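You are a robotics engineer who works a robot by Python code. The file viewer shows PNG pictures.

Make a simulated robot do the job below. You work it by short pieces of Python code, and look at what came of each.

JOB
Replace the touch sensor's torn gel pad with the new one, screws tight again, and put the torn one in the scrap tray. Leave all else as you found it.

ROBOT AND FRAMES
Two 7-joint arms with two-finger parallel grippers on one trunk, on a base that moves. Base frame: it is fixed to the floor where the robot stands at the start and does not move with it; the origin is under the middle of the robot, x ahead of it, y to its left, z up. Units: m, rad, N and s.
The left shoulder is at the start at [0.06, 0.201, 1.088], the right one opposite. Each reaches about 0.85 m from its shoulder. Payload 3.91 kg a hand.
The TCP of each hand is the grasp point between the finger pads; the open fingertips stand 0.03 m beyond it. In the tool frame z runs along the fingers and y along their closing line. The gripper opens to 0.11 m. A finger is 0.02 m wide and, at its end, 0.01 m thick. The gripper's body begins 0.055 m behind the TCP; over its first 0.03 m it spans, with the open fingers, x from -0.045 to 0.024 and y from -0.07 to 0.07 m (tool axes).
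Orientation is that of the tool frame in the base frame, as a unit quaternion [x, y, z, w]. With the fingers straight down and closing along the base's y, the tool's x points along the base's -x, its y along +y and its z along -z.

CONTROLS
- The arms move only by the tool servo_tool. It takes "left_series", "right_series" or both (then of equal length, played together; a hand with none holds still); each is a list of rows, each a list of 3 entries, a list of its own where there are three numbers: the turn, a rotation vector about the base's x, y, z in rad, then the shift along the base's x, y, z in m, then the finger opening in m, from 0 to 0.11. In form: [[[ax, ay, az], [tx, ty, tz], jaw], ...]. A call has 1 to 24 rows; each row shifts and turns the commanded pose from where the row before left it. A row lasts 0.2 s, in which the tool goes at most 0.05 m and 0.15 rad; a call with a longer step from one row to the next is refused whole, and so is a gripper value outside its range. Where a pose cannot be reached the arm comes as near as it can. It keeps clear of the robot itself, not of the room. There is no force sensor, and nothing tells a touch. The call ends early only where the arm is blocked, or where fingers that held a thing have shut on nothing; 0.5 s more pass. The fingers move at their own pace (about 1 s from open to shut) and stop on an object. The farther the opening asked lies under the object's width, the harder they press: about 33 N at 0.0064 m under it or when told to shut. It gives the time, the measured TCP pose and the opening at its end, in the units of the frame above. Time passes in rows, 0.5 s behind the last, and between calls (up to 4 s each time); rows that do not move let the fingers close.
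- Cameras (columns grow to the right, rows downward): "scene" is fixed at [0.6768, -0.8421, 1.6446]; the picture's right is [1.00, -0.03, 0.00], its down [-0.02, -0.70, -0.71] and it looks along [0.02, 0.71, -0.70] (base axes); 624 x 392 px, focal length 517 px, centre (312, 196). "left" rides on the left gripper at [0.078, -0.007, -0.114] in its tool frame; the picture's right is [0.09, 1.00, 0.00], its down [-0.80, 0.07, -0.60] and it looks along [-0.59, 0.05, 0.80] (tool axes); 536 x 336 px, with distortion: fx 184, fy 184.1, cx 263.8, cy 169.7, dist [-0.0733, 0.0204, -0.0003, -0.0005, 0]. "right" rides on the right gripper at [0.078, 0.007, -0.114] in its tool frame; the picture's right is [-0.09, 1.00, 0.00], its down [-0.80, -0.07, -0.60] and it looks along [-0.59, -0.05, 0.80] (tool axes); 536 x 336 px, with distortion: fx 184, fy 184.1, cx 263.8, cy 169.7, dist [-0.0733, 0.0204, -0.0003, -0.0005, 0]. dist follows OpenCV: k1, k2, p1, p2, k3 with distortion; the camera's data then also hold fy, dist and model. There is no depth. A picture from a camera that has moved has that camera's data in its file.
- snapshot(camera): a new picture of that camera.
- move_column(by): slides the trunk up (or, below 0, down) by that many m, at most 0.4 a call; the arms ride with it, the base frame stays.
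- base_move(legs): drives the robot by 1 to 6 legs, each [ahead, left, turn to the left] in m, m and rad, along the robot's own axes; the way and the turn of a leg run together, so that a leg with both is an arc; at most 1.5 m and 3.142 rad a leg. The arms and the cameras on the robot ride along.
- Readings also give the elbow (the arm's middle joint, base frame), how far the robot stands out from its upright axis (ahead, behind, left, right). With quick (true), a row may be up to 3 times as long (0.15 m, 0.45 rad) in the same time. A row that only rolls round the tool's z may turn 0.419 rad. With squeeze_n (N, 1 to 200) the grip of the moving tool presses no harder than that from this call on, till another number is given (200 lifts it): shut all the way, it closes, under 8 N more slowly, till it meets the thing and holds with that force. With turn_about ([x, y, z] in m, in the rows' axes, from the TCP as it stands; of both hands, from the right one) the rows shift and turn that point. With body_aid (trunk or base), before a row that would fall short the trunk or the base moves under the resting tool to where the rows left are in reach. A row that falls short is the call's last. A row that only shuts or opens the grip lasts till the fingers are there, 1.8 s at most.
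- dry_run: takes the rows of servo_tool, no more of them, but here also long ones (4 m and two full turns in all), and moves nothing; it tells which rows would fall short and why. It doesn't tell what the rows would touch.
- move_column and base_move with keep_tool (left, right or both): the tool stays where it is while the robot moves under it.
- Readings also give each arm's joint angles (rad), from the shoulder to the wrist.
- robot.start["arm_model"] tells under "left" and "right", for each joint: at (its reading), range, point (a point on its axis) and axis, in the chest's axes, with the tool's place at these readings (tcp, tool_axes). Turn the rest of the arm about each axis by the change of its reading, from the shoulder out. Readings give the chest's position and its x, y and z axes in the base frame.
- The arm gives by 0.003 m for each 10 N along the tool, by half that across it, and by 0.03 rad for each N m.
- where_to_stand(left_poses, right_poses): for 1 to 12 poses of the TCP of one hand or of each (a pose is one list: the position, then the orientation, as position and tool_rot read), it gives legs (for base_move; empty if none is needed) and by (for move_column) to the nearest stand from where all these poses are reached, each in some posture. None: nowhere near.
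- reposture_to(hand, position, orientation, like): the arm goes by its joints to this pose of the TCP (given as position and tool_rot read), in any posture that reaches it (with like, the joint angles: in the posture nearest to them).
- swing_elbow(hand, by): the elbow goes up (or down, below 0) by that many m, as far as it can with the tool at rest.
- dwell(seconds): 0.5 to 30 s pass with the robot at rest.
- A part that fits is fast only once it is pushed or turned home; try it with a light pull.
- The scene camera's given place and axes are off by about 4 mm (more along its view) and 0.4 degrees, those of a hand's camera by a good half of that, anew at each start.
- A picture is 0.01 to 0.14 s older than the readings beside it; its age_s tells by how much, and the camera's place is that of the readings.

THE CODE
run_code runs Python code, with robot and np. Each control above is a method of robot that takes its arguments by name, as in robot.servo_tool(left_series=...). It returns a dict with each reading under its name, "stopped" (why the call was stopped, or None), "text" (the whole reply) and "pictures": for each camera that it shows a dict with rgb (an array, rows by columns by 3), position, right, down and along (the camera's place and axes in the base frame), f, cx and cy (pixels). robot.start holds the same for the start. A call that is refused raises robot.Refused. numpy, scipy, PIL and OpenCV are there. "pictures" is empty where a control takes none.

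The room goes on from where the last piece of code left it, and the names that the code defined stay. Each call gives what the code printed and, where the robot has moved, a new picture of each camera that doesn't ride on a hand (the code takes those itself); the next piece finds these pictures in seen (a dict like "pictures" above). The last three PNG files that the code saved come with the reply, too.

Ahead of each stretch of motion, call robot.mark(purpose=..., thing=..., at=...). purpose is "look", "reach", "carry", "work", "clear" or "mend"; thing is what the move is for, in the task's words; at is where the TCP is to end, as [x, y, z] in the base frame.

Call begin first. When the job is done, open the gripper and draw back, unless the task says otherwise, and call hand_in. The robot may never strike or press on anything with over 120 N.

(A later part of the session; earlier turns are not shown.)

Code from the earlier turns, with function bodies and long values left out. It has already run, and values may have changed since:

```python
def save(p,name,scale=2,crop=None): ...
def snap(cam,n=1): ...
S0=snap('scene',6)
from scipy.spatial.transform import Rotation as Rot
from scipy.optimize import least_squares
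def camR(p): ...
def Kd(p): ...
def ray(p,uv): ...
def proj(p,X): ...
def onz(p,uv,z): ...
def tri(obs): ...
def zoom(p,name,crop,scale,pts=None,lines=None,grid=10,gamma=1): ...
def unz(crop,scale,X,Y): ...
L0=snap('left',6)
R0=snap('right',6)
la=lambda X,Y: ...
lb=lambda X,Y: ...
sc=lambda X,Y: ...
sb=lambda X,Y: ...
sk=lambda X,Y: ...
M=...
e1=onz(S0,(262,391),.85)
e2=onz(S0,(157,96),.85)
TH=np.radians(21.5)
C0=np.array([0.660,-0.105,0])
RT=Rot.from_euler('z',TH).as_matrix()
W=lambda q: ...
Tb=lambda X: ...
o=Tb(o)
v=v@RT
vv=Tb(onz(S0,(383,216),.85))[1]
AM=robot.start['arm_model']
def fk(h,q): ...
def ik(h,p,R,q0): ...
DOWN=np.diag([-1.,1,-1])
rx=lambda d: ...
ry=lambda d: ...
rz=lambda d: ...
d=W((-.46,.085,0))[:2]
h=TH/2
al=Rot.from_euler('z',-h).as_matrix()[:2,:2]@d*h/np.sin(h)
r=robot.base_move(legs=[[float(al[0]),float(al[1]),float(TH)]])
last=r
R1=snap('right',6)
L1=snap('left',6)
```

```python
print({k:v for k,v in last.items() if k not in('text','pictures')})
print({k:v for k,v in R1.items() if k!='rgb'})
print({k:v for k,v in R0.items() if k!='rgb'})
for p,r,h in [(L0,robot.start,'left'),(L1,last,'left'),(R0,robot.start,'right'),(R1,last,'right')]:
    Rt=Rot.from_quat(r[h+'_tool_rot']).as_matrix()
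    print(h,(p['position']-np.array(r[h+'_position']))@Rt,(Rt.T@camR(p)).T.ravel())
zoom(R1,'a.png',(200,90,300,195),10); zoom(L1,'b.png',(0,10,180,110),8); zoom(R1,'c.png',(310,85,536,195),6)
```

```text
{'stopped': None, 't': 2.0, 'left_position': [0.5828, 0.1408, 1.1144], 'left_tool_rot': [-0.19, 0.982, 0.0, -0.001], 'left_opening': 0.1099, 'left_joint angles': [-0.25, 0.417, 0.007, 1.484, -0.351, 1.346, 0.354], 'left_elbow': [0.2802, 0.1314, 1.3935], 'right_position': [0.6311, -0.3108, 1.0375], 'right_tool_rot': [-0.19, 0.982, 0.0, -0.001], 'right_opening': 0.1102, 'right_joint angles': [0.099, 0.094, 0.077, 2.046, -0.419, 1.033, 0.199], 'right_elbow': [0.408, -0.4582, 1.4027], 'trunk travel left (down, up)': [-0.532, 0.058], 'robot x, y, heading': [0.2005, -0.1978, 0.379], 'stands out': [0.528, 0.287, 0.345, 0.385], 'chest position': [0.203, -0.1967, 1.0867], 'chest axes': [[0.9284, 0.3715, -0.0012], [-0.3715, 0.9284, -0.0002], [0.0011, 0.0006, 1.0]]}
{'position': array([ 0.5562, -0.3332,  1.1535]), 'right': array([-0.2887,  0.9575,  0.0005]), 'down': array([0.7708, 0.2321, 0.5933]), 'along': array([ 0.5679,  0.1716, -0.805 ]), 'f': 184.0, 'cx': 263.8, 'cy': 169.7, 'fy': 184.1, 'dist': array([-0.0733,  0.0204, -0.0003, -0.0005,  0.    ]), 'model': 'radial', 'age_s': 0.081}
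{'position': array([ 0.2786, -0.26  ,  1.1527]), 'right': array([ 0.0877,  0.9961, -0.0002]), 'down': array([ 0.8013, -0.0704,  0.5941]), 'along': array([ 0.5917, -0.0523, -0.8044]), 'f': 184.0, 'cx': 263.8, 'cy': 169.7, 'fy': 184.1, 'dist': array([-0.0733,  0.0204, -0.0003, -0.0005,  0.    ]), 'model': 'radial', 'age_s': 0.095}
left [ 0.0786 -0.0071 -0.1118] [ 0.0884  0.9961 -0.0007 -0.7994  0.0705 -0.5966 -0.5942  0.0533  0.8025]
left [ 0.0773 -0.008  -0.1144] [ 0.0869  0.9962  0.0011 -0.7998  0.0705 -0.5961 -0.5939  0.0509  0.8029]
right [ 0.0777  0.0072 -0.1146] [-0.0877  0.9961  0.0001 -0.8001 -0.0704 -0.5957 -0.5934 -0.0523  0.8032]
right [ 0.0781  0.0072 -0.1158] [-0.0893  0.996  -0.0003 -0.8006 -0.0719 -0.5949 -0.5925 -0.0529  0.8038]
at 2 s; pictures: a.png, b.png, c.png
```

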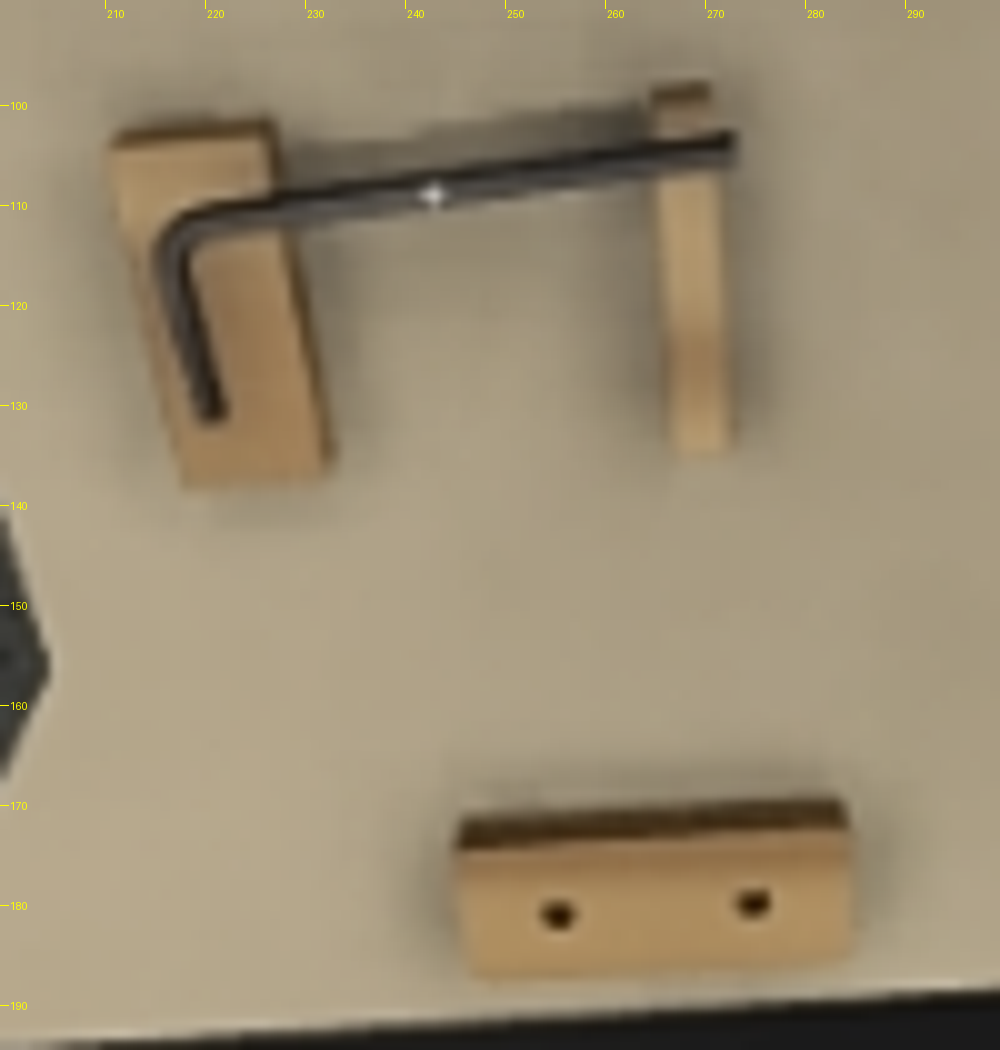

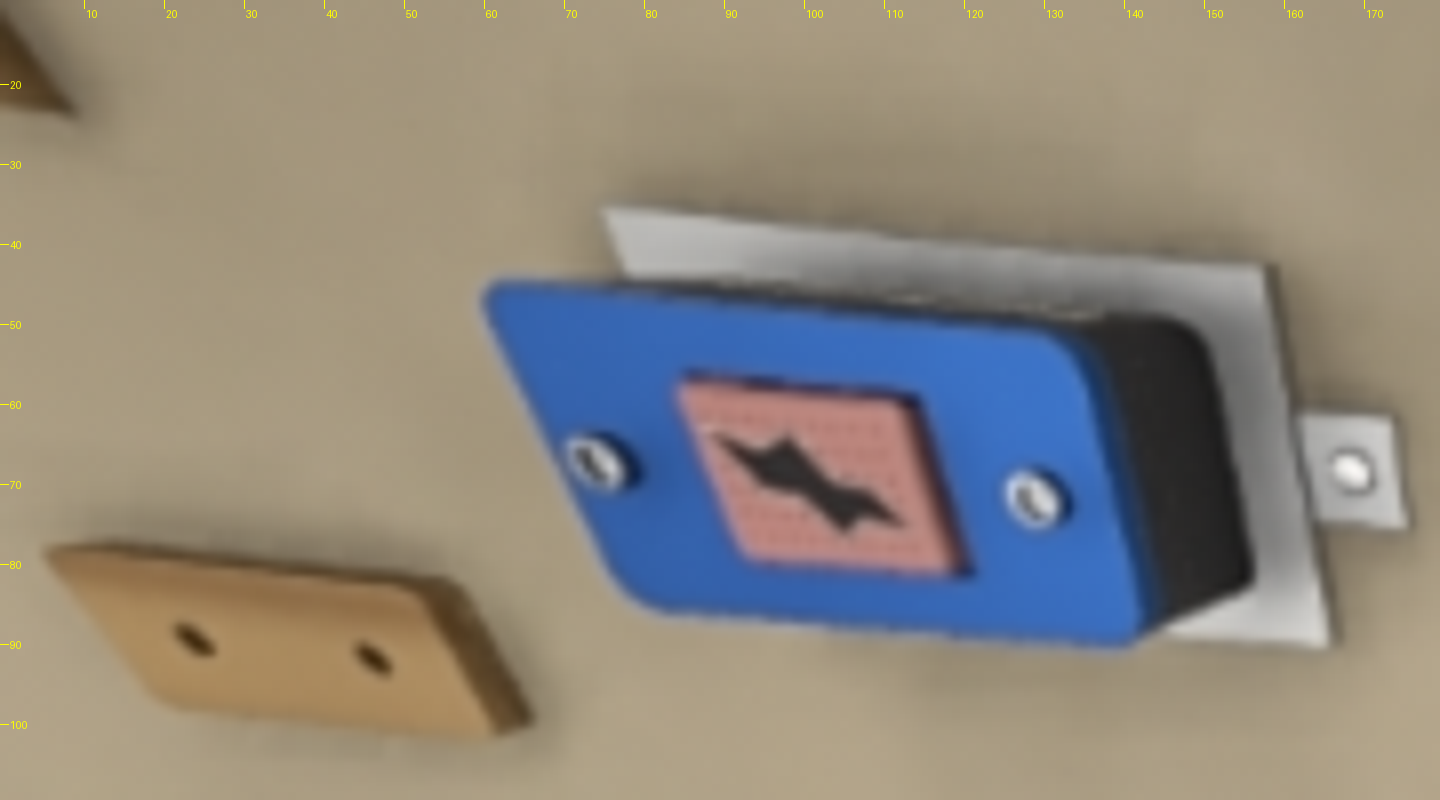

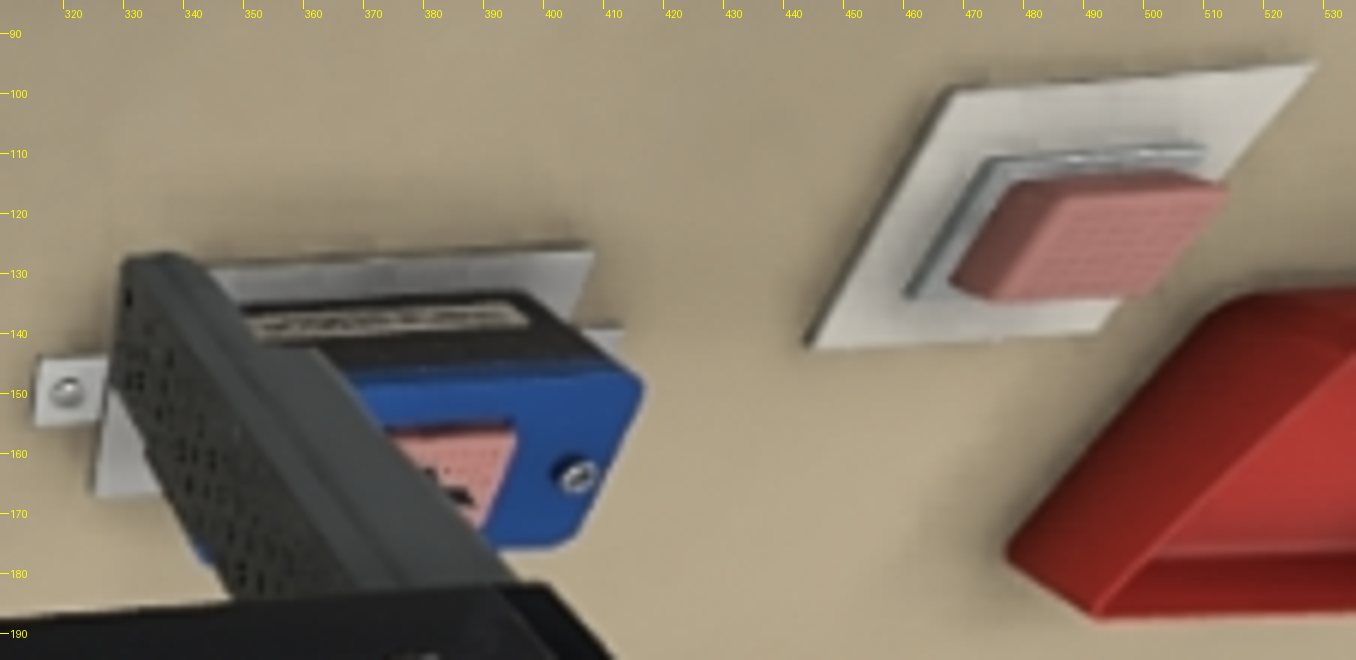

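```python
ra=lambda X,Y:unz((200,90),10,X,Y); l1=lambda X,Y:unz((0,10),8,X,Y); rc=lambda X,Y:unz((310,85),6,X,Y)
O={'hole +y':[(R1,ra(753,903)),(L1,l1(373,659))],'hole -y':[(R1,ra(559,915)),(L1,l1(194,640))],
'screw +y':[(R1,rc(579,476)),(L1,l1(1033,499))],'screw -y':[(L1,l1(596,463))],
'key long':[(R1,ra(737,148))],'key short':[(R1,ra(211,423))],
'rest2 -x-y':[(R1,ra(104,150))],'rest2 +x-y':[(R1,ra(184,490))],
'card -x-y':[(R1,rc(955,91))],'card -x+y':[(R1,rc(1320,61))],'card +x-y':[(R1,rc(810,350))],'card +x+y':[(R1,rc(1098,332))],
'plate -x+y':[(R1,rc(594,252)),(L1,l1(1262,266))],'plate -x-y':[(L1,l1(600,206))]}
for k,o in O.items():
    X,e=tri([(S0,M[k][0]),(L0,M[k][1])]+o);print(k,Tb(X),np.array(e).ravel())
for q in [(737,148),(500,185),(250,219),(170,255),(211,423)]: print(Tb(onz(R1,ra(*q),.8645)))
for q in [(265,138),(318,478),(655,110),(675,458),(712,105)]: print('rest',Tb(onz(R1,ra(*q),.8615)))
print(L1['position'],L0['position'])
```

```text
hole +y [ 0.0602 -0.1717  0.8632] [ 0.29 -0.26 -0.51  0.08 -0.11 -0.07  0.94 -0.05]
hole -y [ 0.0601 -0.2117  0.8628] [ 0.35 -0.39 -0.55  0.15 -0.19 -0.19  1.2  -0.06]
screw +y [0.0004 0.0422 0.917 ] [-0.28  0.17 -0.16  0.9  -0.19 -0.22  0.71 -0.35]
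screw -y [ 0.0006 -0.0435  0.9162] [ 0.07  0.07 -0.45  0.37  0.93 -0.19]
key long [-0.0922 -0.1659  0.8629] [ 0.75  0.04 -0.59 -0.46  0.47  0.04]
key short [-0.0542 -0.2581  0.8635] [ 0.63 -0.14 -0.35 -0.08  0.24 -0.41]
rest2 -x-y [-0.0996 -0.2662  0.8607] [ 0.75 -0.16 -0.73 -0.63  0.27  0.3 ]
rest2 +x-y [-0.0398 -0.2664  0.8607] [ 0.74 -0.07 -0.59 -0.42  0.41  0.09]
card -x-y [-0.0772  0.1559  0.857 ] [ 0.23 -0.34 -0.16 -0.41 -0.46  0.04]
card -x+y [-0.0769  0.245   0.8579] [ 0.25 -0.31 -0.13 -0.31 -0.42 -0.14]
card +x-y [0.0012 0.1547 0.8581] [ 0.07 -0.27 -0.01  0.13 -0.22 -0.4 ]
card +x+y [0.0012 0.2434 0.8592] [-0.04 -0.29 -0.    0.19 -0.42 -0.36]
plate -x+y [-0.0382  0.0696  0.8596] [ 0.55  0.03 -0.82  0.44  0.29 -0.56  1.21 -0.05]
plate -x-y [-0.0384 -0.0704  0.8576] [ 0.71 -0.2  -1.05  0.01  1.57 -0.1 ]
[-0.0928 -0.1667  0.8645]
[-0.09   -0.2042  0.8645]
[-0.0881 -0.2446  0.8645]
[-0.0835 -0.2587  0.8645]
[-0.0539 -0.2584  0.8645]
rest [-0.0998 -0.2404  0.8615]
rest [-0.0406 -0.2428  0.8615]
rest [-0.0988 -0.179   0.8615]
rest [-0.0392 -0.1802  0.8615]
rest [-0.0988 -0.1701  0.8615]
[0.5143 0.1046 1.2289] [0.4031 0.1626 1.2275]
at 2 s; pictures: none, as the robot has not moved
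```

```python
from scipy.spatial.transform import Slerp
def ortho(M):
    U,_,V=np.linalg.svd(M); return U@V
# nominal camera mounts (tool frame)
MNT={'left':(np.array([.078,-.007,-.114]),ortho(np.array([[.088,.9961,0],[-.8,.0707,-.5958],[-.5935,.0524,.8031]]).T)),
     'right':(np.array([.078,.007,-.114]),ortho(np.array([[-.088,.9961,0],[-.8,-.0707,-.5958],[-.5935,-.0524,.8031]]).T))}
def meas(r,h): return Tb(r[h+'_position']),RT.T@Rot.from_quat(r[h+'_tool_rot']).as_matrix()
def tcam(p):
    q=dict(p); q['position']=Tb(p['position'])
    for k in('right','down','along'): q[k]=np.array(p[k])@RT
    return q
def camtool(p,h):
    R=camR(p)@MNT[h][1].T; return p['position']-R@MNT[h][0],R
rv=lambda R:Rot.from_matrix(R).as_rotvec()
CMD={}
for h,p in(('left',L1),('right',R1)):
    a,Ra=meas(last,h); b,Rb=camtool(tcam(p),h); print(h,a,b,rv(Ra@DOWN.T),rv(Rb@DOWN.T))
    CMD[h]=[(a+b)/2,ortho(Ra+Rb),.11]
LOG=[]
def seg(a,b,n=None,v=.04,w=.13,ease=True):
    dp=np.linalg.norm(b[0]-a[0]); r=rv(b[1]@a[1].T)
    m=max(dp/v,np.linalg.norm(r)/w)
    if n is None: n=max(1,int(np.ceil(m+(1 if ease and m>1 else 0))))
    wts=np.ones(n)
    if ease and n>2: wts[0]=wts[-1]=.5
    s=np.cumsum(wts)/wts.sum()
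    return [[a[0]+(b[0]-a[0])*t,Rot.from_rotvec(r*t).as_matrix()@a[1],a[2]+(b[2]-a[2])*t] for t in s]
def P(p,R,j): return [np.array(p,float),np.array(R,float),float(j)]
def path(h,wps,**k):
    out=[];a=CMD[h]
    for b in wps: out+=seg(a,b,**k); a=b
    return out
def rows_of(a,ps):
    rows=[]
    for b in ps:
        rows.append([[float(x) for x in RT@rv(b[1]@a[1].T)],[float(x) for x in RT@(b[0]-a[0])],float(np.clip(b[2],0,.11))]); a=b
    return rows
def report(r,hs):
    for h in hs:
        a,Ra=meas(r,h)
        print(h,'t',r['t'],'cmd',CMD[h][0],'err mm',np.round((a-CMD[h][0])*1e3,1),'mrad',np.round(rv(Ra@CMD[h][1].T)*1e3,0),'open',r[h+'_opening'],'q',np.round(r[h+'_joint angles'],2),'STOP:'+str(r['stopped']) if r['stopped'] else '')
def play(left=None,right=None,quiet=False,**kw):
    global last
    D={h:list(p) for h,p in(('left',left),('right',right)) if p}
    n=max(len(p) for p in D.values())
    for h in D: D[h]+=[D[h][-1]]*(n-len(D[h]))
    nc=int(np.ceil(n/24)); sz=int(np.ceil(n/nc))
    for i in range(0,n,sz):
        a={h+'_series':rows_of(CMD[h],p[i:i+sz]) for h,p in D.items()}
        r=robot.servo_tool(**a,**kw); last=r
        for h,p in D.items(): CMD[h]=P(*p[i:i+sz][-1])
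        LOG.append(({h:P(*CMD[h]) for h in CMD},{k:v for k,v in r.items() if k!='pictures'}))
        if not quiet or r['stopped']: report(r,D)
        if r['stopped']: print(r['text']); raise RuntimeError('stopped')
    return r
def shot(h,n=4):
    p=tcam(snap(h,n)); p['cmd']={k:P(*CMD[k]) for k in CMD}; p['meas']={k:meas(last,k) for k in CMD}; p['h']=h; return p
def mark(pu,th,p): robot.mark(purpose=pu,thing=th,at=[float(x) for x in W(p)])
KY=3.3
Rk=rz(KY)@ry(20)@rz(90)@DOWN; kp=np.array([-.0908,-.195,.8638])
print(Rk)
g=kp-Rk[:,2]*.0245
mark('reach','hex key',g)
ps=path('right',[P(g-Rk[:,2]*.03,Rk,.022)])
r=play(right=ps); print(r['text'],r['pictures'].keys())
R2=shot('right'); print(camtool(R2,'right')[0])
save(R2,'a.png',2.5)
```

```text
left [0.0183 0.257  1.1144] [0.019  0.2558 1.1148] [0.0004 0.002  0.007 ] [-0.0007  0.0015  0.0059]
right [-0.1023 -0.1809  1.0375] [-0.1025 -0.1808  1.0393] [0.0004 0.002  0.007 ] [0.0007 0.0031 0.0057]
[[ 0.0576 -0.9381 -0.3415]
 [-0.9983 -0.0541 -0.0197]
 [ 0.      0.342  -0.9397]]
right t 5.3 cmd [-0.0722 -0.1939  0.915 ] err mm [ 0.3 -0.  -0.8] mrad [ 2.  1. -4.] open 0.0218 q [ 0.32  0.62  0.2   1.81 -0.56  1.13 -1.34] 
t: 5.3
left_position: [0.5842, 0.1403, 1.115]
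left_tool_rot: [-0.189, 0.982, 0.0, -0.001]
left_opening: 0.1099
left_joint angles: [-0.25, 0.419, 0.007, 1.484, -0.351, 1.346, 0.354]
left_elbow: [0.28, 0.131, 1.3926]
right_position: [0.6642, -0.3118, 0.9142]
right_tool_rot: [0.829, -0.532, -0.095, 0.146]
right_opening: 0.0218
right_joint angles: [0.316, 0.616, 0.204, 1.81, -0.565, 1.129, -1.337]
right_elbow: [0.5607, -0.4325, 1.3249]
right joints allow a turn about the tool's z of: [5.76, -2.094]
trunk travel left (down, up): [-0.532, 0.058]
robot x, y, heading: [0.2005, -0.1977, 0.379]
stands out: [0.529, 0.287, 0.345, 0.425]
chest position: [0.2033, -0.1946, 1.087]
chest axes: [[0.9286, 0.3711, -0.002], [-0.3711, 0.9286, 0.0003], [0.002, 0.0004, 1.0]] dict_keys([])
[-0.0726 -0.1943  0.9153]
at 5 s; pictures: scene, a.png
```

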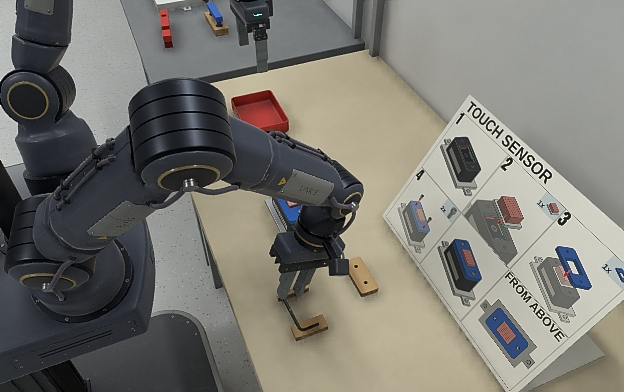

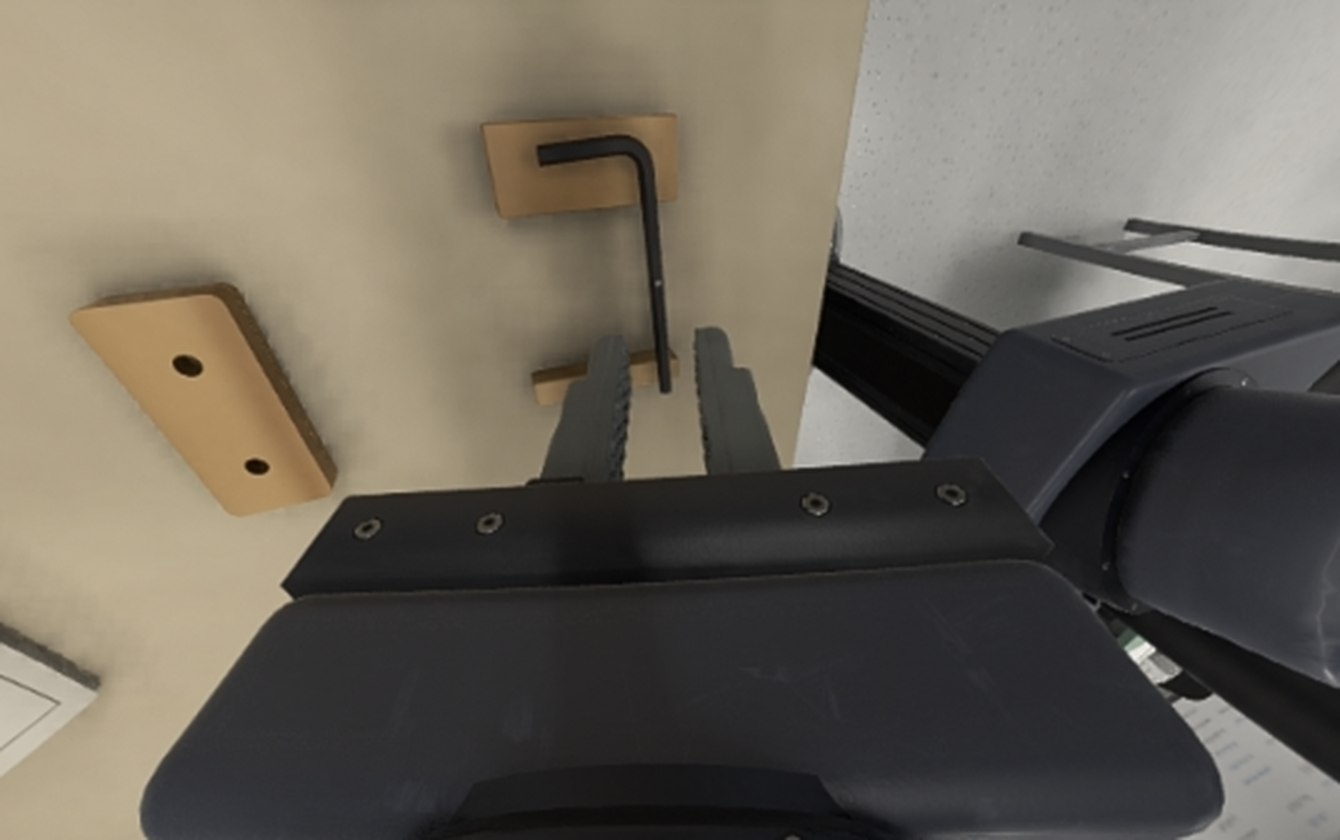

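```python
zoom(R2,'a.png',(185,35,285,110),12,gamma=.6); 
c=R2['cmd']['right']; pt,Rt=camtool(R2,'right')
tips=[pt+Rt@np.array([x,y,z]) for x in(-.01,.01) for y in(-.011,.011) for z in (.03,0,-.03)]
zoom(R2,'b.png',(205,110,320,200),10,gamma=.7,pts=proj(R2,tips)); zoom(R2,'c.png',(20,105,145,215),8)
```

```text
at 5 s; pictures: a.png, b.png, c.png
```

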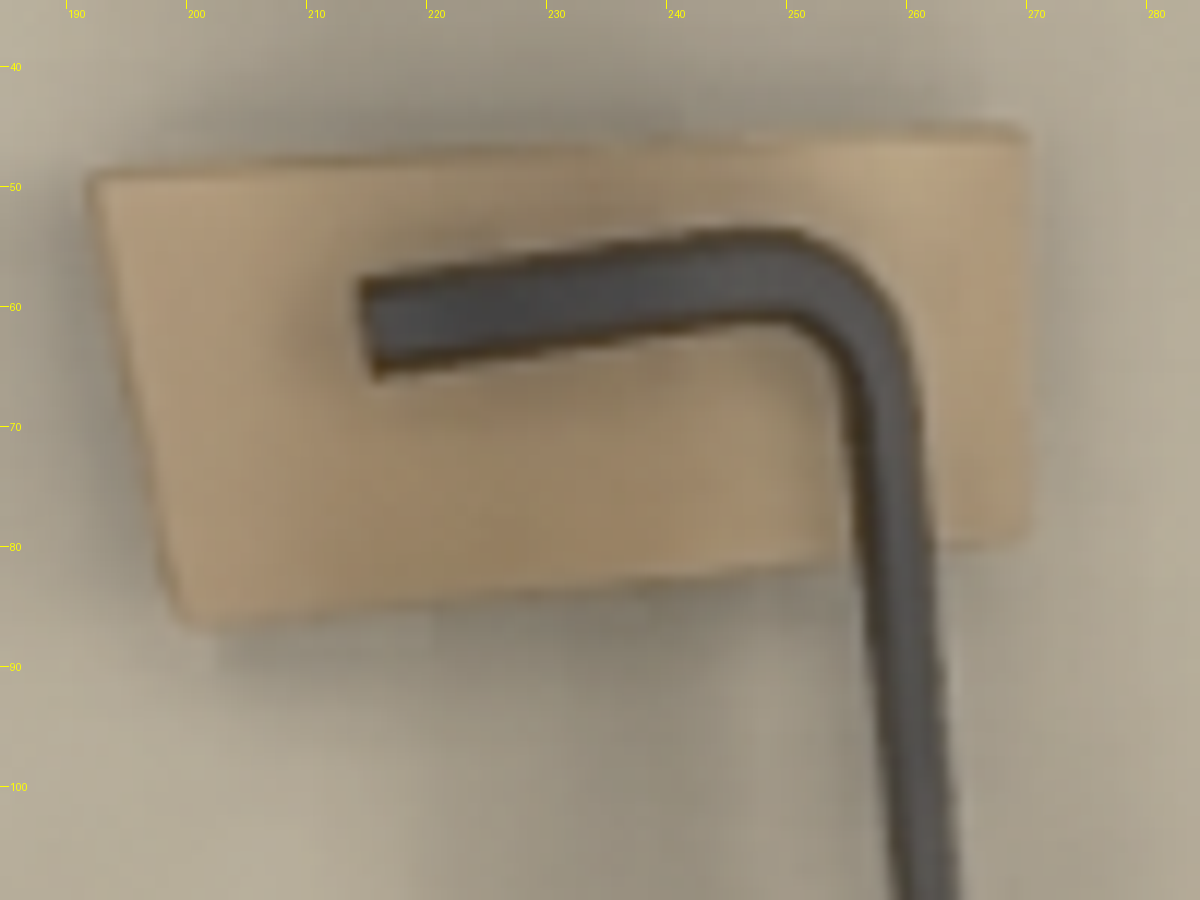

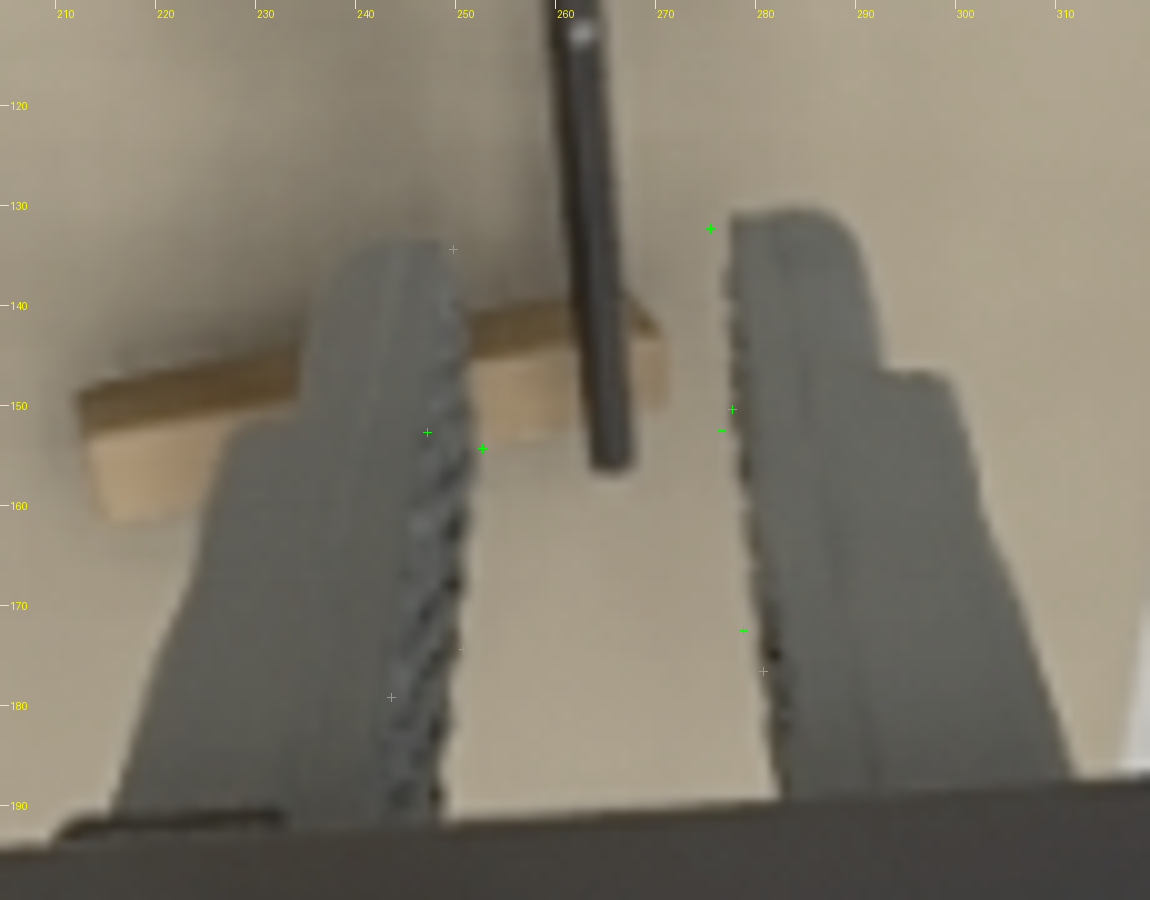

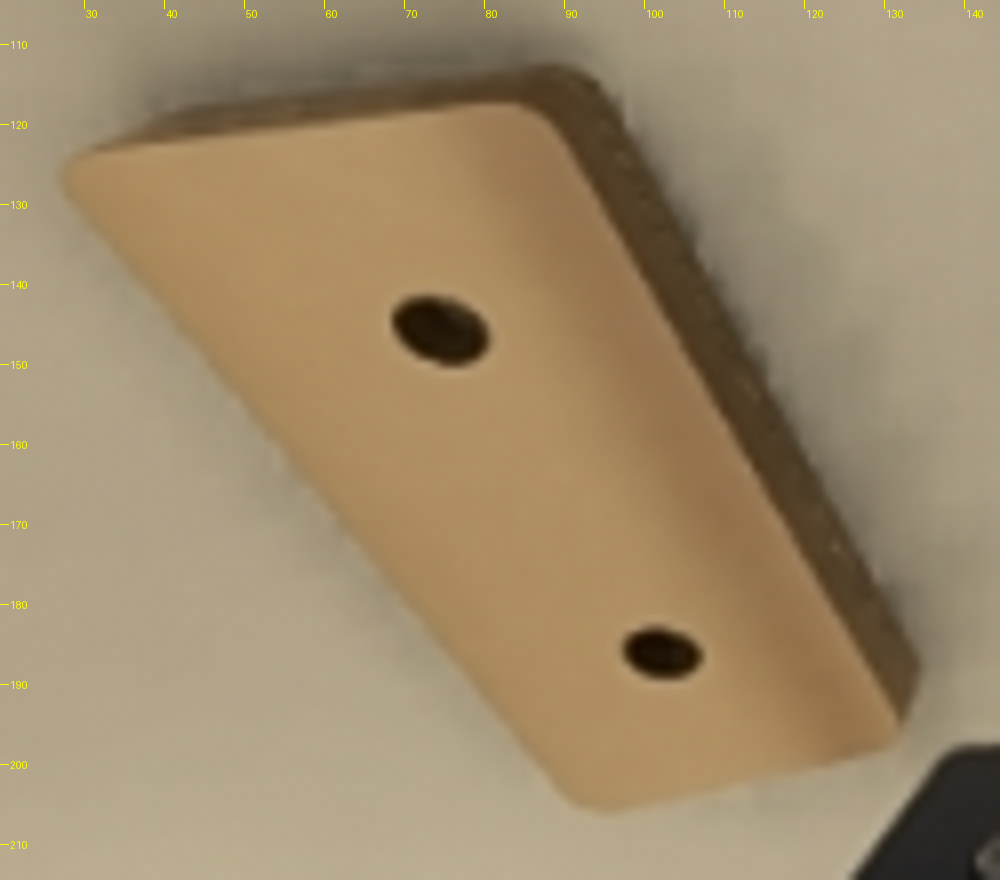

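```python
S0t,L0t,R0t,R1t,L1t=[tcam(p) for p in(S0,L0,R0,R1,L1)]
a2=lambda X,Y:unz((185,35),12,X,Y); b2=lambda X,Y:unz((205,110),10,X,Y); c2=lambda X,Y:unz((20,105),8,X,Y)
O2={'hole +y':c2(663,653),'hole -y':c2(441,331),'key long':b2(613,474),'key short':a2(364,329),'rest2 -x-y':a2(1030,128),'rest2 +x-y':a2(90,178)}
for k,q in O2.items():
    print(k,*tri([(R1t,O[k][0][1]),(R2,q)]),tri([(S0t,M[k][0]),(L0t,M[k][1]),(R1t,O[k][0][1]),(R2,q)])[0])
z=.8635
for q in [a2(355,277),a2(373,382),a2(740,229),a2(745,322),a2(845,470),a2(926,464),b2(590,465),b2(636,465)]:
    X=onz(R2,q,z); print(X,(X-pt)@Rt)
for q in [c2(391,325),c2(491,338),c2(435,294),c2(450,368)]: print(onz(R2,q,.862))
print('rest1 top',onz(R2,b2(85,437),.861), 'bottom',[onz(R2,b2(73,392),z) for z in(.849,.851,.853)])
```

```text
hole +y [ 0.0633 -0.1713  0.8601] [array([0.05, 0.14]), array([ 0.3 , -0.26])] [ 0.0611 -0.1717  0.8622]
hole -y [ 0.064  -0.2118  0.859 ] [array([0.03, 0.07]), array([ 0.18, -0.14])] [ 0.061  -0.2119  0.8618]
key long [-0.0926 -0.1665  0.8647] [array([0.13, 0.12]), array([ 0.13, -0.22])] [-0.0924 -0.1658  0.8633]
key short [-0.0541 -0.259   0.8642] [array([-0.31, -0.14]), array([-0.3 ,  0.72])] [-0.0542 -0.2585  0.8634]
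rest2 -x-y [-0.1005 -0.2675  0.8607] [array([-0.66, -0.2 ]), array([-0.57,  1.34])] [-0.0999 -0.2669  0.8609]
rest2 +x-y [-0.0395 -0.2681  0.859 ] [array([-0.31, -0.14]), array([-0.29,  0.79])] [-0.0398 -0.2671  0.8605]
[-0.0544 -0.2623  0.8635] [ 0.069  -0.0312  0.0438]
[-0.0545 -0.2563  0.8635] [ 0.063  -0.0314  0.0437]
[-0.0795 -0.2635  0.8635] [ 0.0687 -0.0076  0.0524]
[-0.0794 -0.2581  0.8635] [ 0.0633 -0.008   0.0522]
[-0.0857 -0.2485  0.8635] [ 0.0534 -0.0026  0.0542]
[-0.0917 -0.2484  0.8635] [0.053  0.003  0.0563]
[-0.0902 -0.1672  0.8635] [-0.028  -0.0027  0.0542]
[-0.0955 -0.166   0.8635] [-0.0295  0.0022  0.056 ]
[ 0.0657 -0.2142  0.862 ]
[ 0.0589 -0.2113  0.862 ]
[ 0.0609 -0.2164  0.862 ]
[ 0.0636 -0.209   0.862 ]
rest1 top [-0.0391 -0.1814  0.861 ] bottom [array([-0.0392, -0.1803,  0.849 ]), array([-0.0391, -0.1813,  0.851 ]), array([-0.0391, -0.1824,  0.853 ])]
at 5 s; pictures: none, as the robot has not moved
```

```python
g=kp+np.array([0,0,-.0003])-Rk[:,2]*.0245
ps=path('right',[P(g,Rk,.014)],n=4)
ps+=[P(g,Rk,0)]
r=play(right=ps)
KEYGRASP=P(g,Rk,0)
R3=shot('right'); pt,Rt=camtool(R3,'right'); print(pt)
zoom(R3,'a.png',(170,20,330,200),6,gamma=.7)
```

```text
right t 7.8 cmd [-0.0824 -0.1945  0.8865] err mm [-0.6 -0.3  0.7] mrad [-1. -1. -1.] open 0.0041 q [ 0.33  0.66  0.18  1.86 -0.6   1.04 -1.31] 
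[-0.0837 -0.1943  0.8875]
at 8 s; pictures: scene, a.png
```

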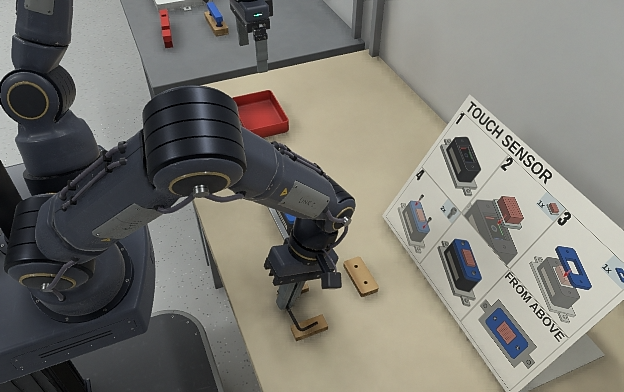

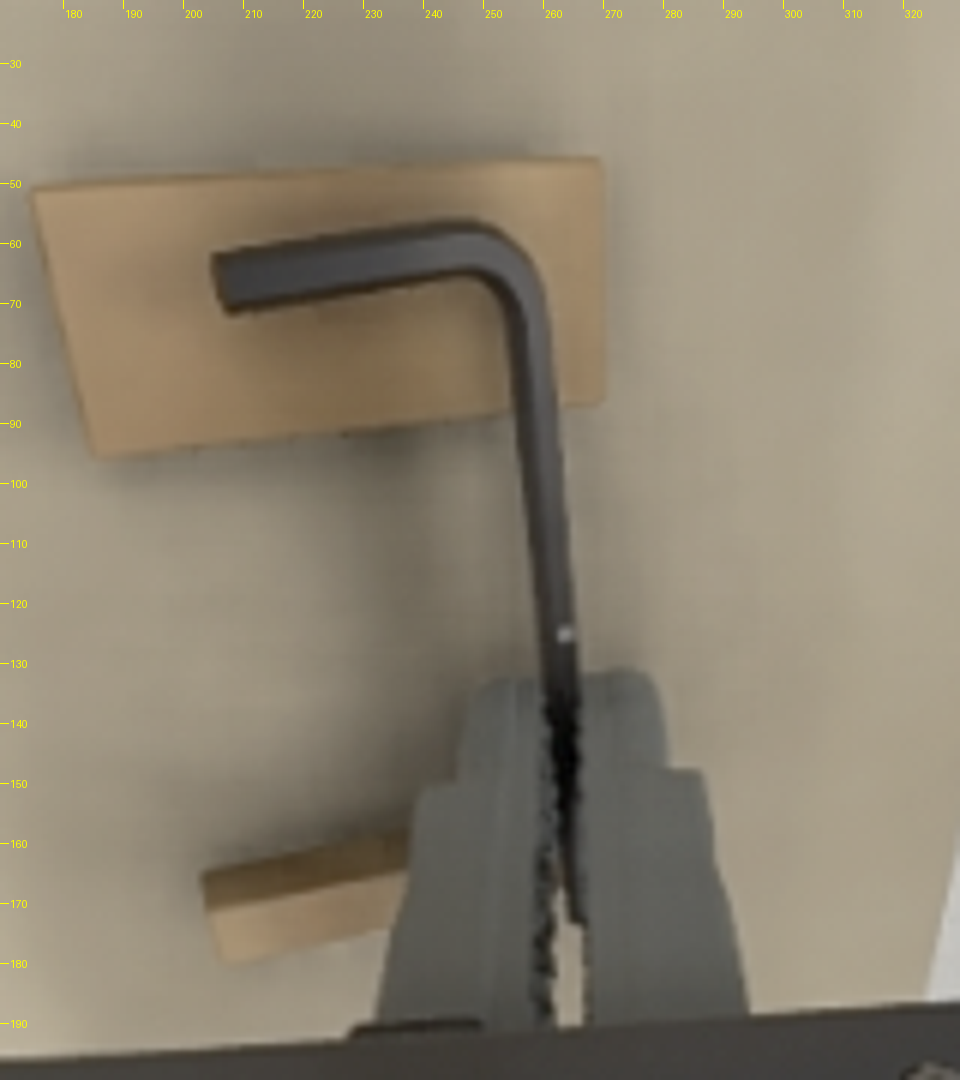

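```python
def lerp(a,b,t): return [a[0]+(b[0]-a[0])*t,Rot.from_rotvec(rv(b[1]@a[1].T)*t).as_matrix()@a[1],a[2]+(b[2]-a[2])*t]
def flow(h,wps,n=None,v=.045,w=.135,blend=.03,start=None,e0=(.35,.75),e1=(.7,.3)):
    K=[start or CMD[h]]+list(wps); D=[K[0]]
    cur=K[0]
    for i in range(1,len(K)):
        if i<len(K)-1:
            l0=np.linalg.norm(K[i][0]-K[i-1][0]); l1_=np.linalg.norm(K[i+1][0]-K[i][0])
            A=lerp(K[i],K[i-1],min(.5,blend/max(l0,1e-6))); B=lerp(K[i],K[i+1],min(.5,blend/max(l1_,1e-6)))
            D+=[lerp(cur,A,t) for t in np.linspace(0,1,20)[1:]]
            D+=[lerp(lerp(A,K[i],t),lerp(K[i],B,t),t) for t in np.linspace(0,1,20)[1:]]; cur=B
        else: D+=[lerp(cur,K[i],t) for t in np.linspace(0,1,20)[1:]]
    c=np.r_[0,np.cumsum([max(np.linalg.norm(b[0]-a[0])/v,np.linalg.norm(rv(b[1]@a[1].T))/w,1e-9) for a,b in zip(D,D[1:])])]
    m=int(np.ceil(c[-1]+len(e0)+len(e1)-sum(e0)-sum(e1))); m=max(m,len(e0)+len(e1),n or 0)
    wt=np.ones(m); wt[:len(e0)]=e0; wt[m-len(e1):]=e1
    out=[]
    for s in np.cumsum(wt)/wt.sum()*c[-1]:
        j=min(max(np.searchsorted(c,s),1),len(D)-1); out.append(lerp(D[j-1],D[j],min(1,(s-c[j-1])/(c[j]-c[j-1]))))
    return out
def dry(**D):
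    r=robot.dry_run(**{h+'_series':rows_of(CMD[h],p[::-1][::int(np.ceil(len(p)/24))][::-1]) for h,p in D.items()}); print('DRY',r['text'][:400]); return r
G=np.array([-.05,.03,1.02]); Rg=rx(70)@DOWN
HO_R=P(G-Rg[:,2]*.0245,Rg,0)
Rl=rx(-45)@DOWN
pre=P(G+[-.031,0,0]-Rl[:,2]*(.02+.035),Rl,.022)
pr=flow('right',[P(g+[0,0,.06],Rk,0),HO_R]); pl=flow('left',[pre],n=len(pr))
print(len(pr),len(pl)); r=dry(left=pl,right=pr); print(r.keys())
```

```text
17 17
DRY every row is in reach
dict_keys(['stopped', 'text', 'every row is in reach', 'pictures'])
at 8 s; pictures: scene
```

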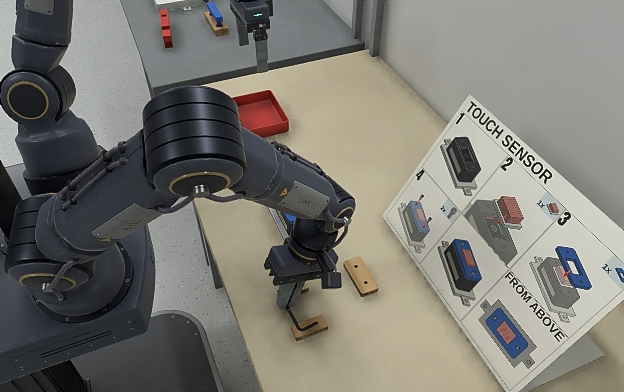

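```python
mark('carry','hex key',HO_R[0])
r=play(left=pl,right=pr)
R4=shot('right');L4=shot('left')
zoom(R4,'a.png',(130,10,400,210),4,gamma=.7);zoom(L4,'b.png',(0,10,400,210),3,gamma=.7)
```

```text
left t 12.3 cmd [-0.081   0.0689  1.0589] err mm [-0.5 -0.5  1. ] mrad [-2.  4.  2.] open 0.0234 q [-0.04  0.39  0.35  2.02  0.47  0.65 -0.01] 
right t 12.3 cmd [-0.05    0.007   1.0284] err mm [-1.1 -0.3  0.1] mrad [-4. -2. -4.] open 0.0041 q [ 0.48  0.56  0.38  2.    0.85  0.96 -0.77]
at 12 s; pictures: scene, a.png, b.png
```

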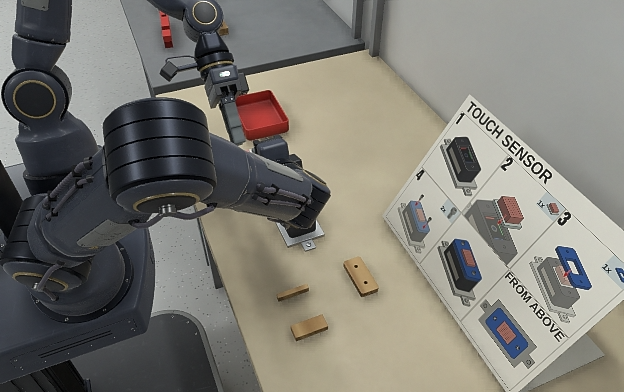

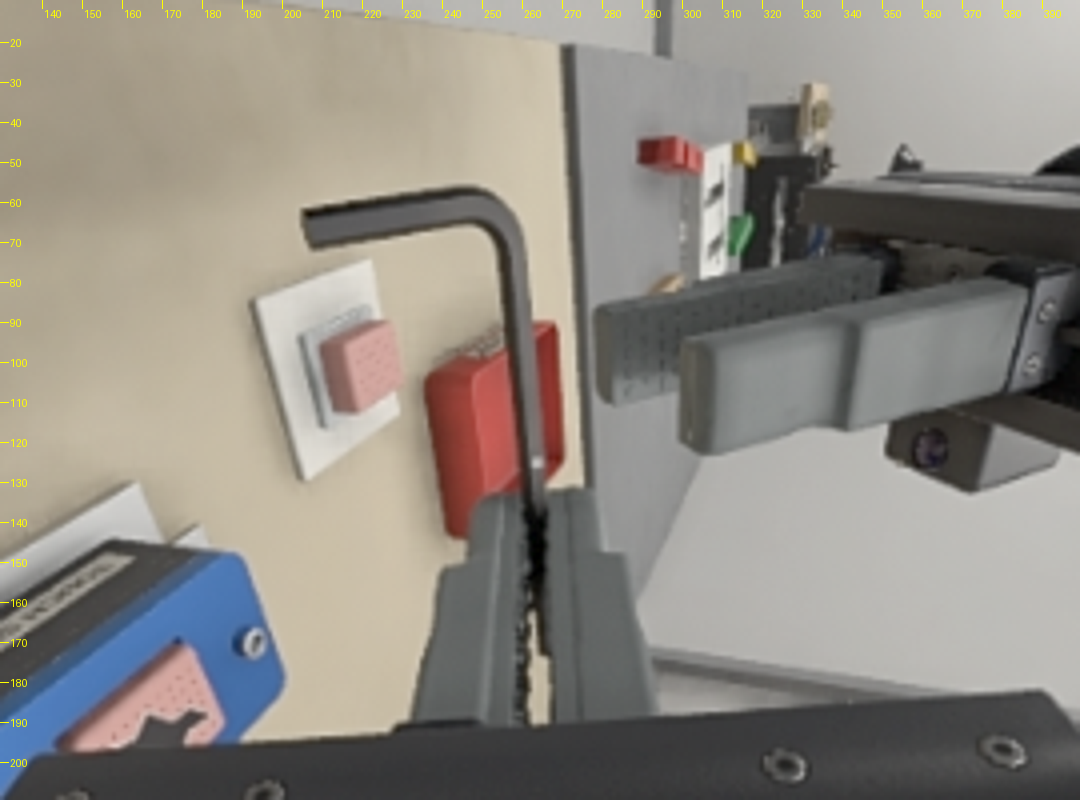

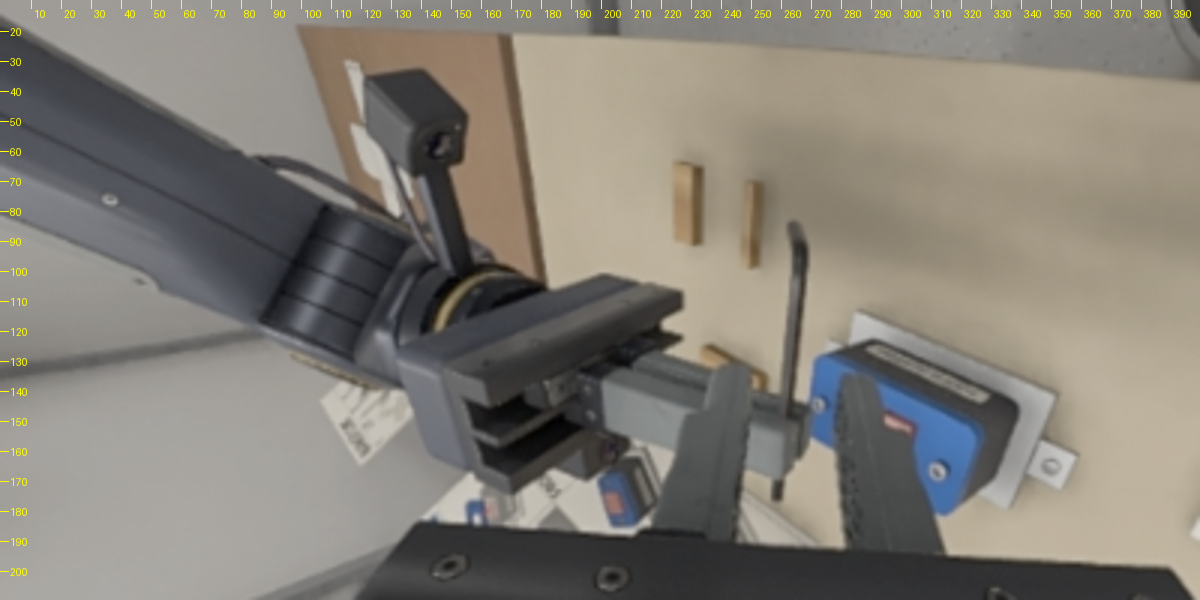

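```python
from scipy.ndimage import map_coordinates, spline_filter, gaussian_filter1d
def gray(p,wt=(.299,.587,.114)):
    key=('g',)+tuple(wt)
    if key not in p: p[key]=spline_filter(p['rgb'].astype(float)@np.array(wt),3)
    return p[key]
def edge_search(p,uv,nrm,rng=2.5,sign=0,wt=(.299,.587,.114)):
    g=gray(p,wt); ts=np.arange(-rng-1,rng+1.001,.1)
    Q=uv[:,None,:]+nrm[:,None,:]*ts[None,:,None]
    V=map_coordinates(g,[Q[...,1],Q[...,0]],order=3,prefilter=False,mode='nearest')
    D=gaussian_filter1d(V,5,axis=1,order=1,mode='nearest')*10
    sg=np.broadcast_to(np.array(sign,float),(len(uv),))[:,None]
    D=np.where(sg==0,np.abs(D),D*sg)
    j=D[:,10:-10].argmax(1)+10; i=np.arange(len(uv))
    a,b,c=D[i,j-1],D[i,j],D[i,j+1]; ok=(b>=a)&(b>=c)
    t=ts[j]+.1*np.clip(.5*(a-c)/np.minimum(a-2*b+c,-1e-9),-1,1)
    return t,np.where(ok,b,0)
KEY=dict(LA=.094,LS=.034,rb=.008,AF=.005)
def key_edges(p,c,R,KEY=KEY,ar=None,sr=None,ends=(1,1)):
    # R columns: a (long arm), s (short arm), a x s
    a,s,n=R.T; rb=KEY['rb']; Rr=KEY['AF']/np.sqrt(3)
    cs=[];ts=[]
    for lo,hi in (ar or [(rb,KEY['LA']-.002)]):
        for t in np.arange(lo,hi,.001): cs.append(c+a*t); ts.append(a)
    if sr is None or len(sr):
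        for th in np.radians(np.arange(5,90,8)): cs.append(c+rb*(a+s)-rb*(s*np.cos(th)+a*np.sin(th))); ts.append(a*np.cos(th)-s*np.sin(th))
        for t in np.linspace(rb,KEY['LS']-.002,22): cs.append(c+s*t); ts.append(-s)
    cs=np.array(cs);ts=np.array(ts); m=np.cross(n,ts)
    u0=proj(p,cs); d=proj(p,cs+ts*1e-4)-u0; d/=np.linalg.norm(d,axis=1)[:,None]; N=np.c_[-d[:,1],d[:,0]]
    off=np.array([((proj(p,cs+Rr*(m*np.cos(k)+n*np.sin(k)))-u0)*N).sum(1) for k in np.radians(np.arange(0,360,60))])
    uv=[u0+N*off.max(0)[:,None],u0+N*off.min(0)[:,None]]; nr=[N,-N]
    for on,e,t in((ends[0],c+s*KEY['LS'],s),(ends[1],c+a*KEY['LA'],a)):
        if not on: continue
        u=proj(p,e); d=proj(p,e+t*1e-4)-u; d/=np.linalg.norm(d); mm=np.cross(n,t)
        Vx=proj(p,[e+.5*(Rr+KEY['AF']/2)*(mm*np.cos(k)+n*np.sin(k)) for k in np.radians(np.arange(0,360,10))])
        q=u+d*((Vx-u)@d[0]).max()
        uv.append(np.repeat(q,5,0)); nr.append(np.repeat(d,5,0))
    return np.vstack(uv),np.vstack(nr)
def fit_edges(fn,x0,prior=None,rngs=(3,2,1.2,1),thr=6,verbose=True):
    # fn(x) -> list of (pic, uv, normal, sign[, wt])
    x=np.array(x0,float)
    for rg in rngs:
        T=[]
        for it in fn(x):
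            p,uv,N,sg=it[:4]; t,st=edge_search(p,uv,N,rg,sg,*it[4:]); 
            ins=(uv[:,0]>3)&(uv[:,0]<p['rgb'].shape[1]-4)&(uv[:,1]>3)&(uv[:,1]<p['rgb'].shape[0]-4)
            if 'mask' in p: ins&=p['mask'][np.clip(uv[:,1].round().astype(int),0,335),np.clip(uv[:,0].round().astype(int),0,535)]
            T.append((uv+N*t[:,None],N,(st>thr)*ins*np.minimum(1,st/15)))
        def res(x):
            r=[((it[1]-q)*N).sum(1)*w for it,(q,N,w) in zip(fn(x),T)]
            if prior: r.append(prior(x))
            return np.concatenate(r)
        s=least_squares(res,x,loss='cauchy',f_scale=.15*rg+.1,diff_step=None,x_scale=1.); x=s.x
    r=s.fun[s.fun!=0]
    if verbose: print('n',len(r),'mad',np.median(np.abs(r)).round(3),'sd',np.sqrt(np.diag(np.linalg.pinv(s.jac.T@s.jac)))*.3)
    return x
def moved(p,d=(0,0,0),r=(0,0,0)):
    q=dict(p); gray(p); q[('g',.299,.587,.114)]=gray(p); q['position']=p['position']+np.array(d); R=Rot.from_rotvec(r).as_matrix()@camR(p)
    q['right'],q['down'],q['along']=R.T; return q
s0=rx(-45)@[0,0,-1.]; a0=np.array([1.,0,0]); RK0=np.c_[a0,s0,np.cross(a0,s0)]; c0=G-a0*.066
def fn(x):
    c=c0+x[:3]*1e-3; R=Rot.from_rotvec(np.radians(x[3:6])).as_matrix()@RK0; K=dict(KEY,LS=.034+x[6]*1e-3)
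    l=moved(L4,x[7:10]*1e-3)
    return [(R4,*key_edges(R4,c,R,K,ar=[(.008,.02)],ends=(1,0)),1),(l,*key_edges(l,c,R,K,ar=[(.008,.05)],ends=(1,1)),1)]
x=fit_edges(fn,np.zeros(10),prior=lambda x:x[7:10]*.15); print(x)
o=fn(x); zoom(R4,'a.png',(195,45,285,135),10,pts=o[0][1][::2]);zoom(L4,'b.png',(230,70,300,185),10,pts=o[1][1][::2])
```

```text
n 216 mad 0.092 sd [0.356  3.2195 1.3587 0.3048 0.2491 0.2304 2.3472 0.625  3.3091 1.4798]
[ 2.863   3.4383  0.6964 -2.7424  0.0338 -0.3826  4.471   1.1634  8.3414  4.4572]
at 12 s; pictures: a.png, b.png
```

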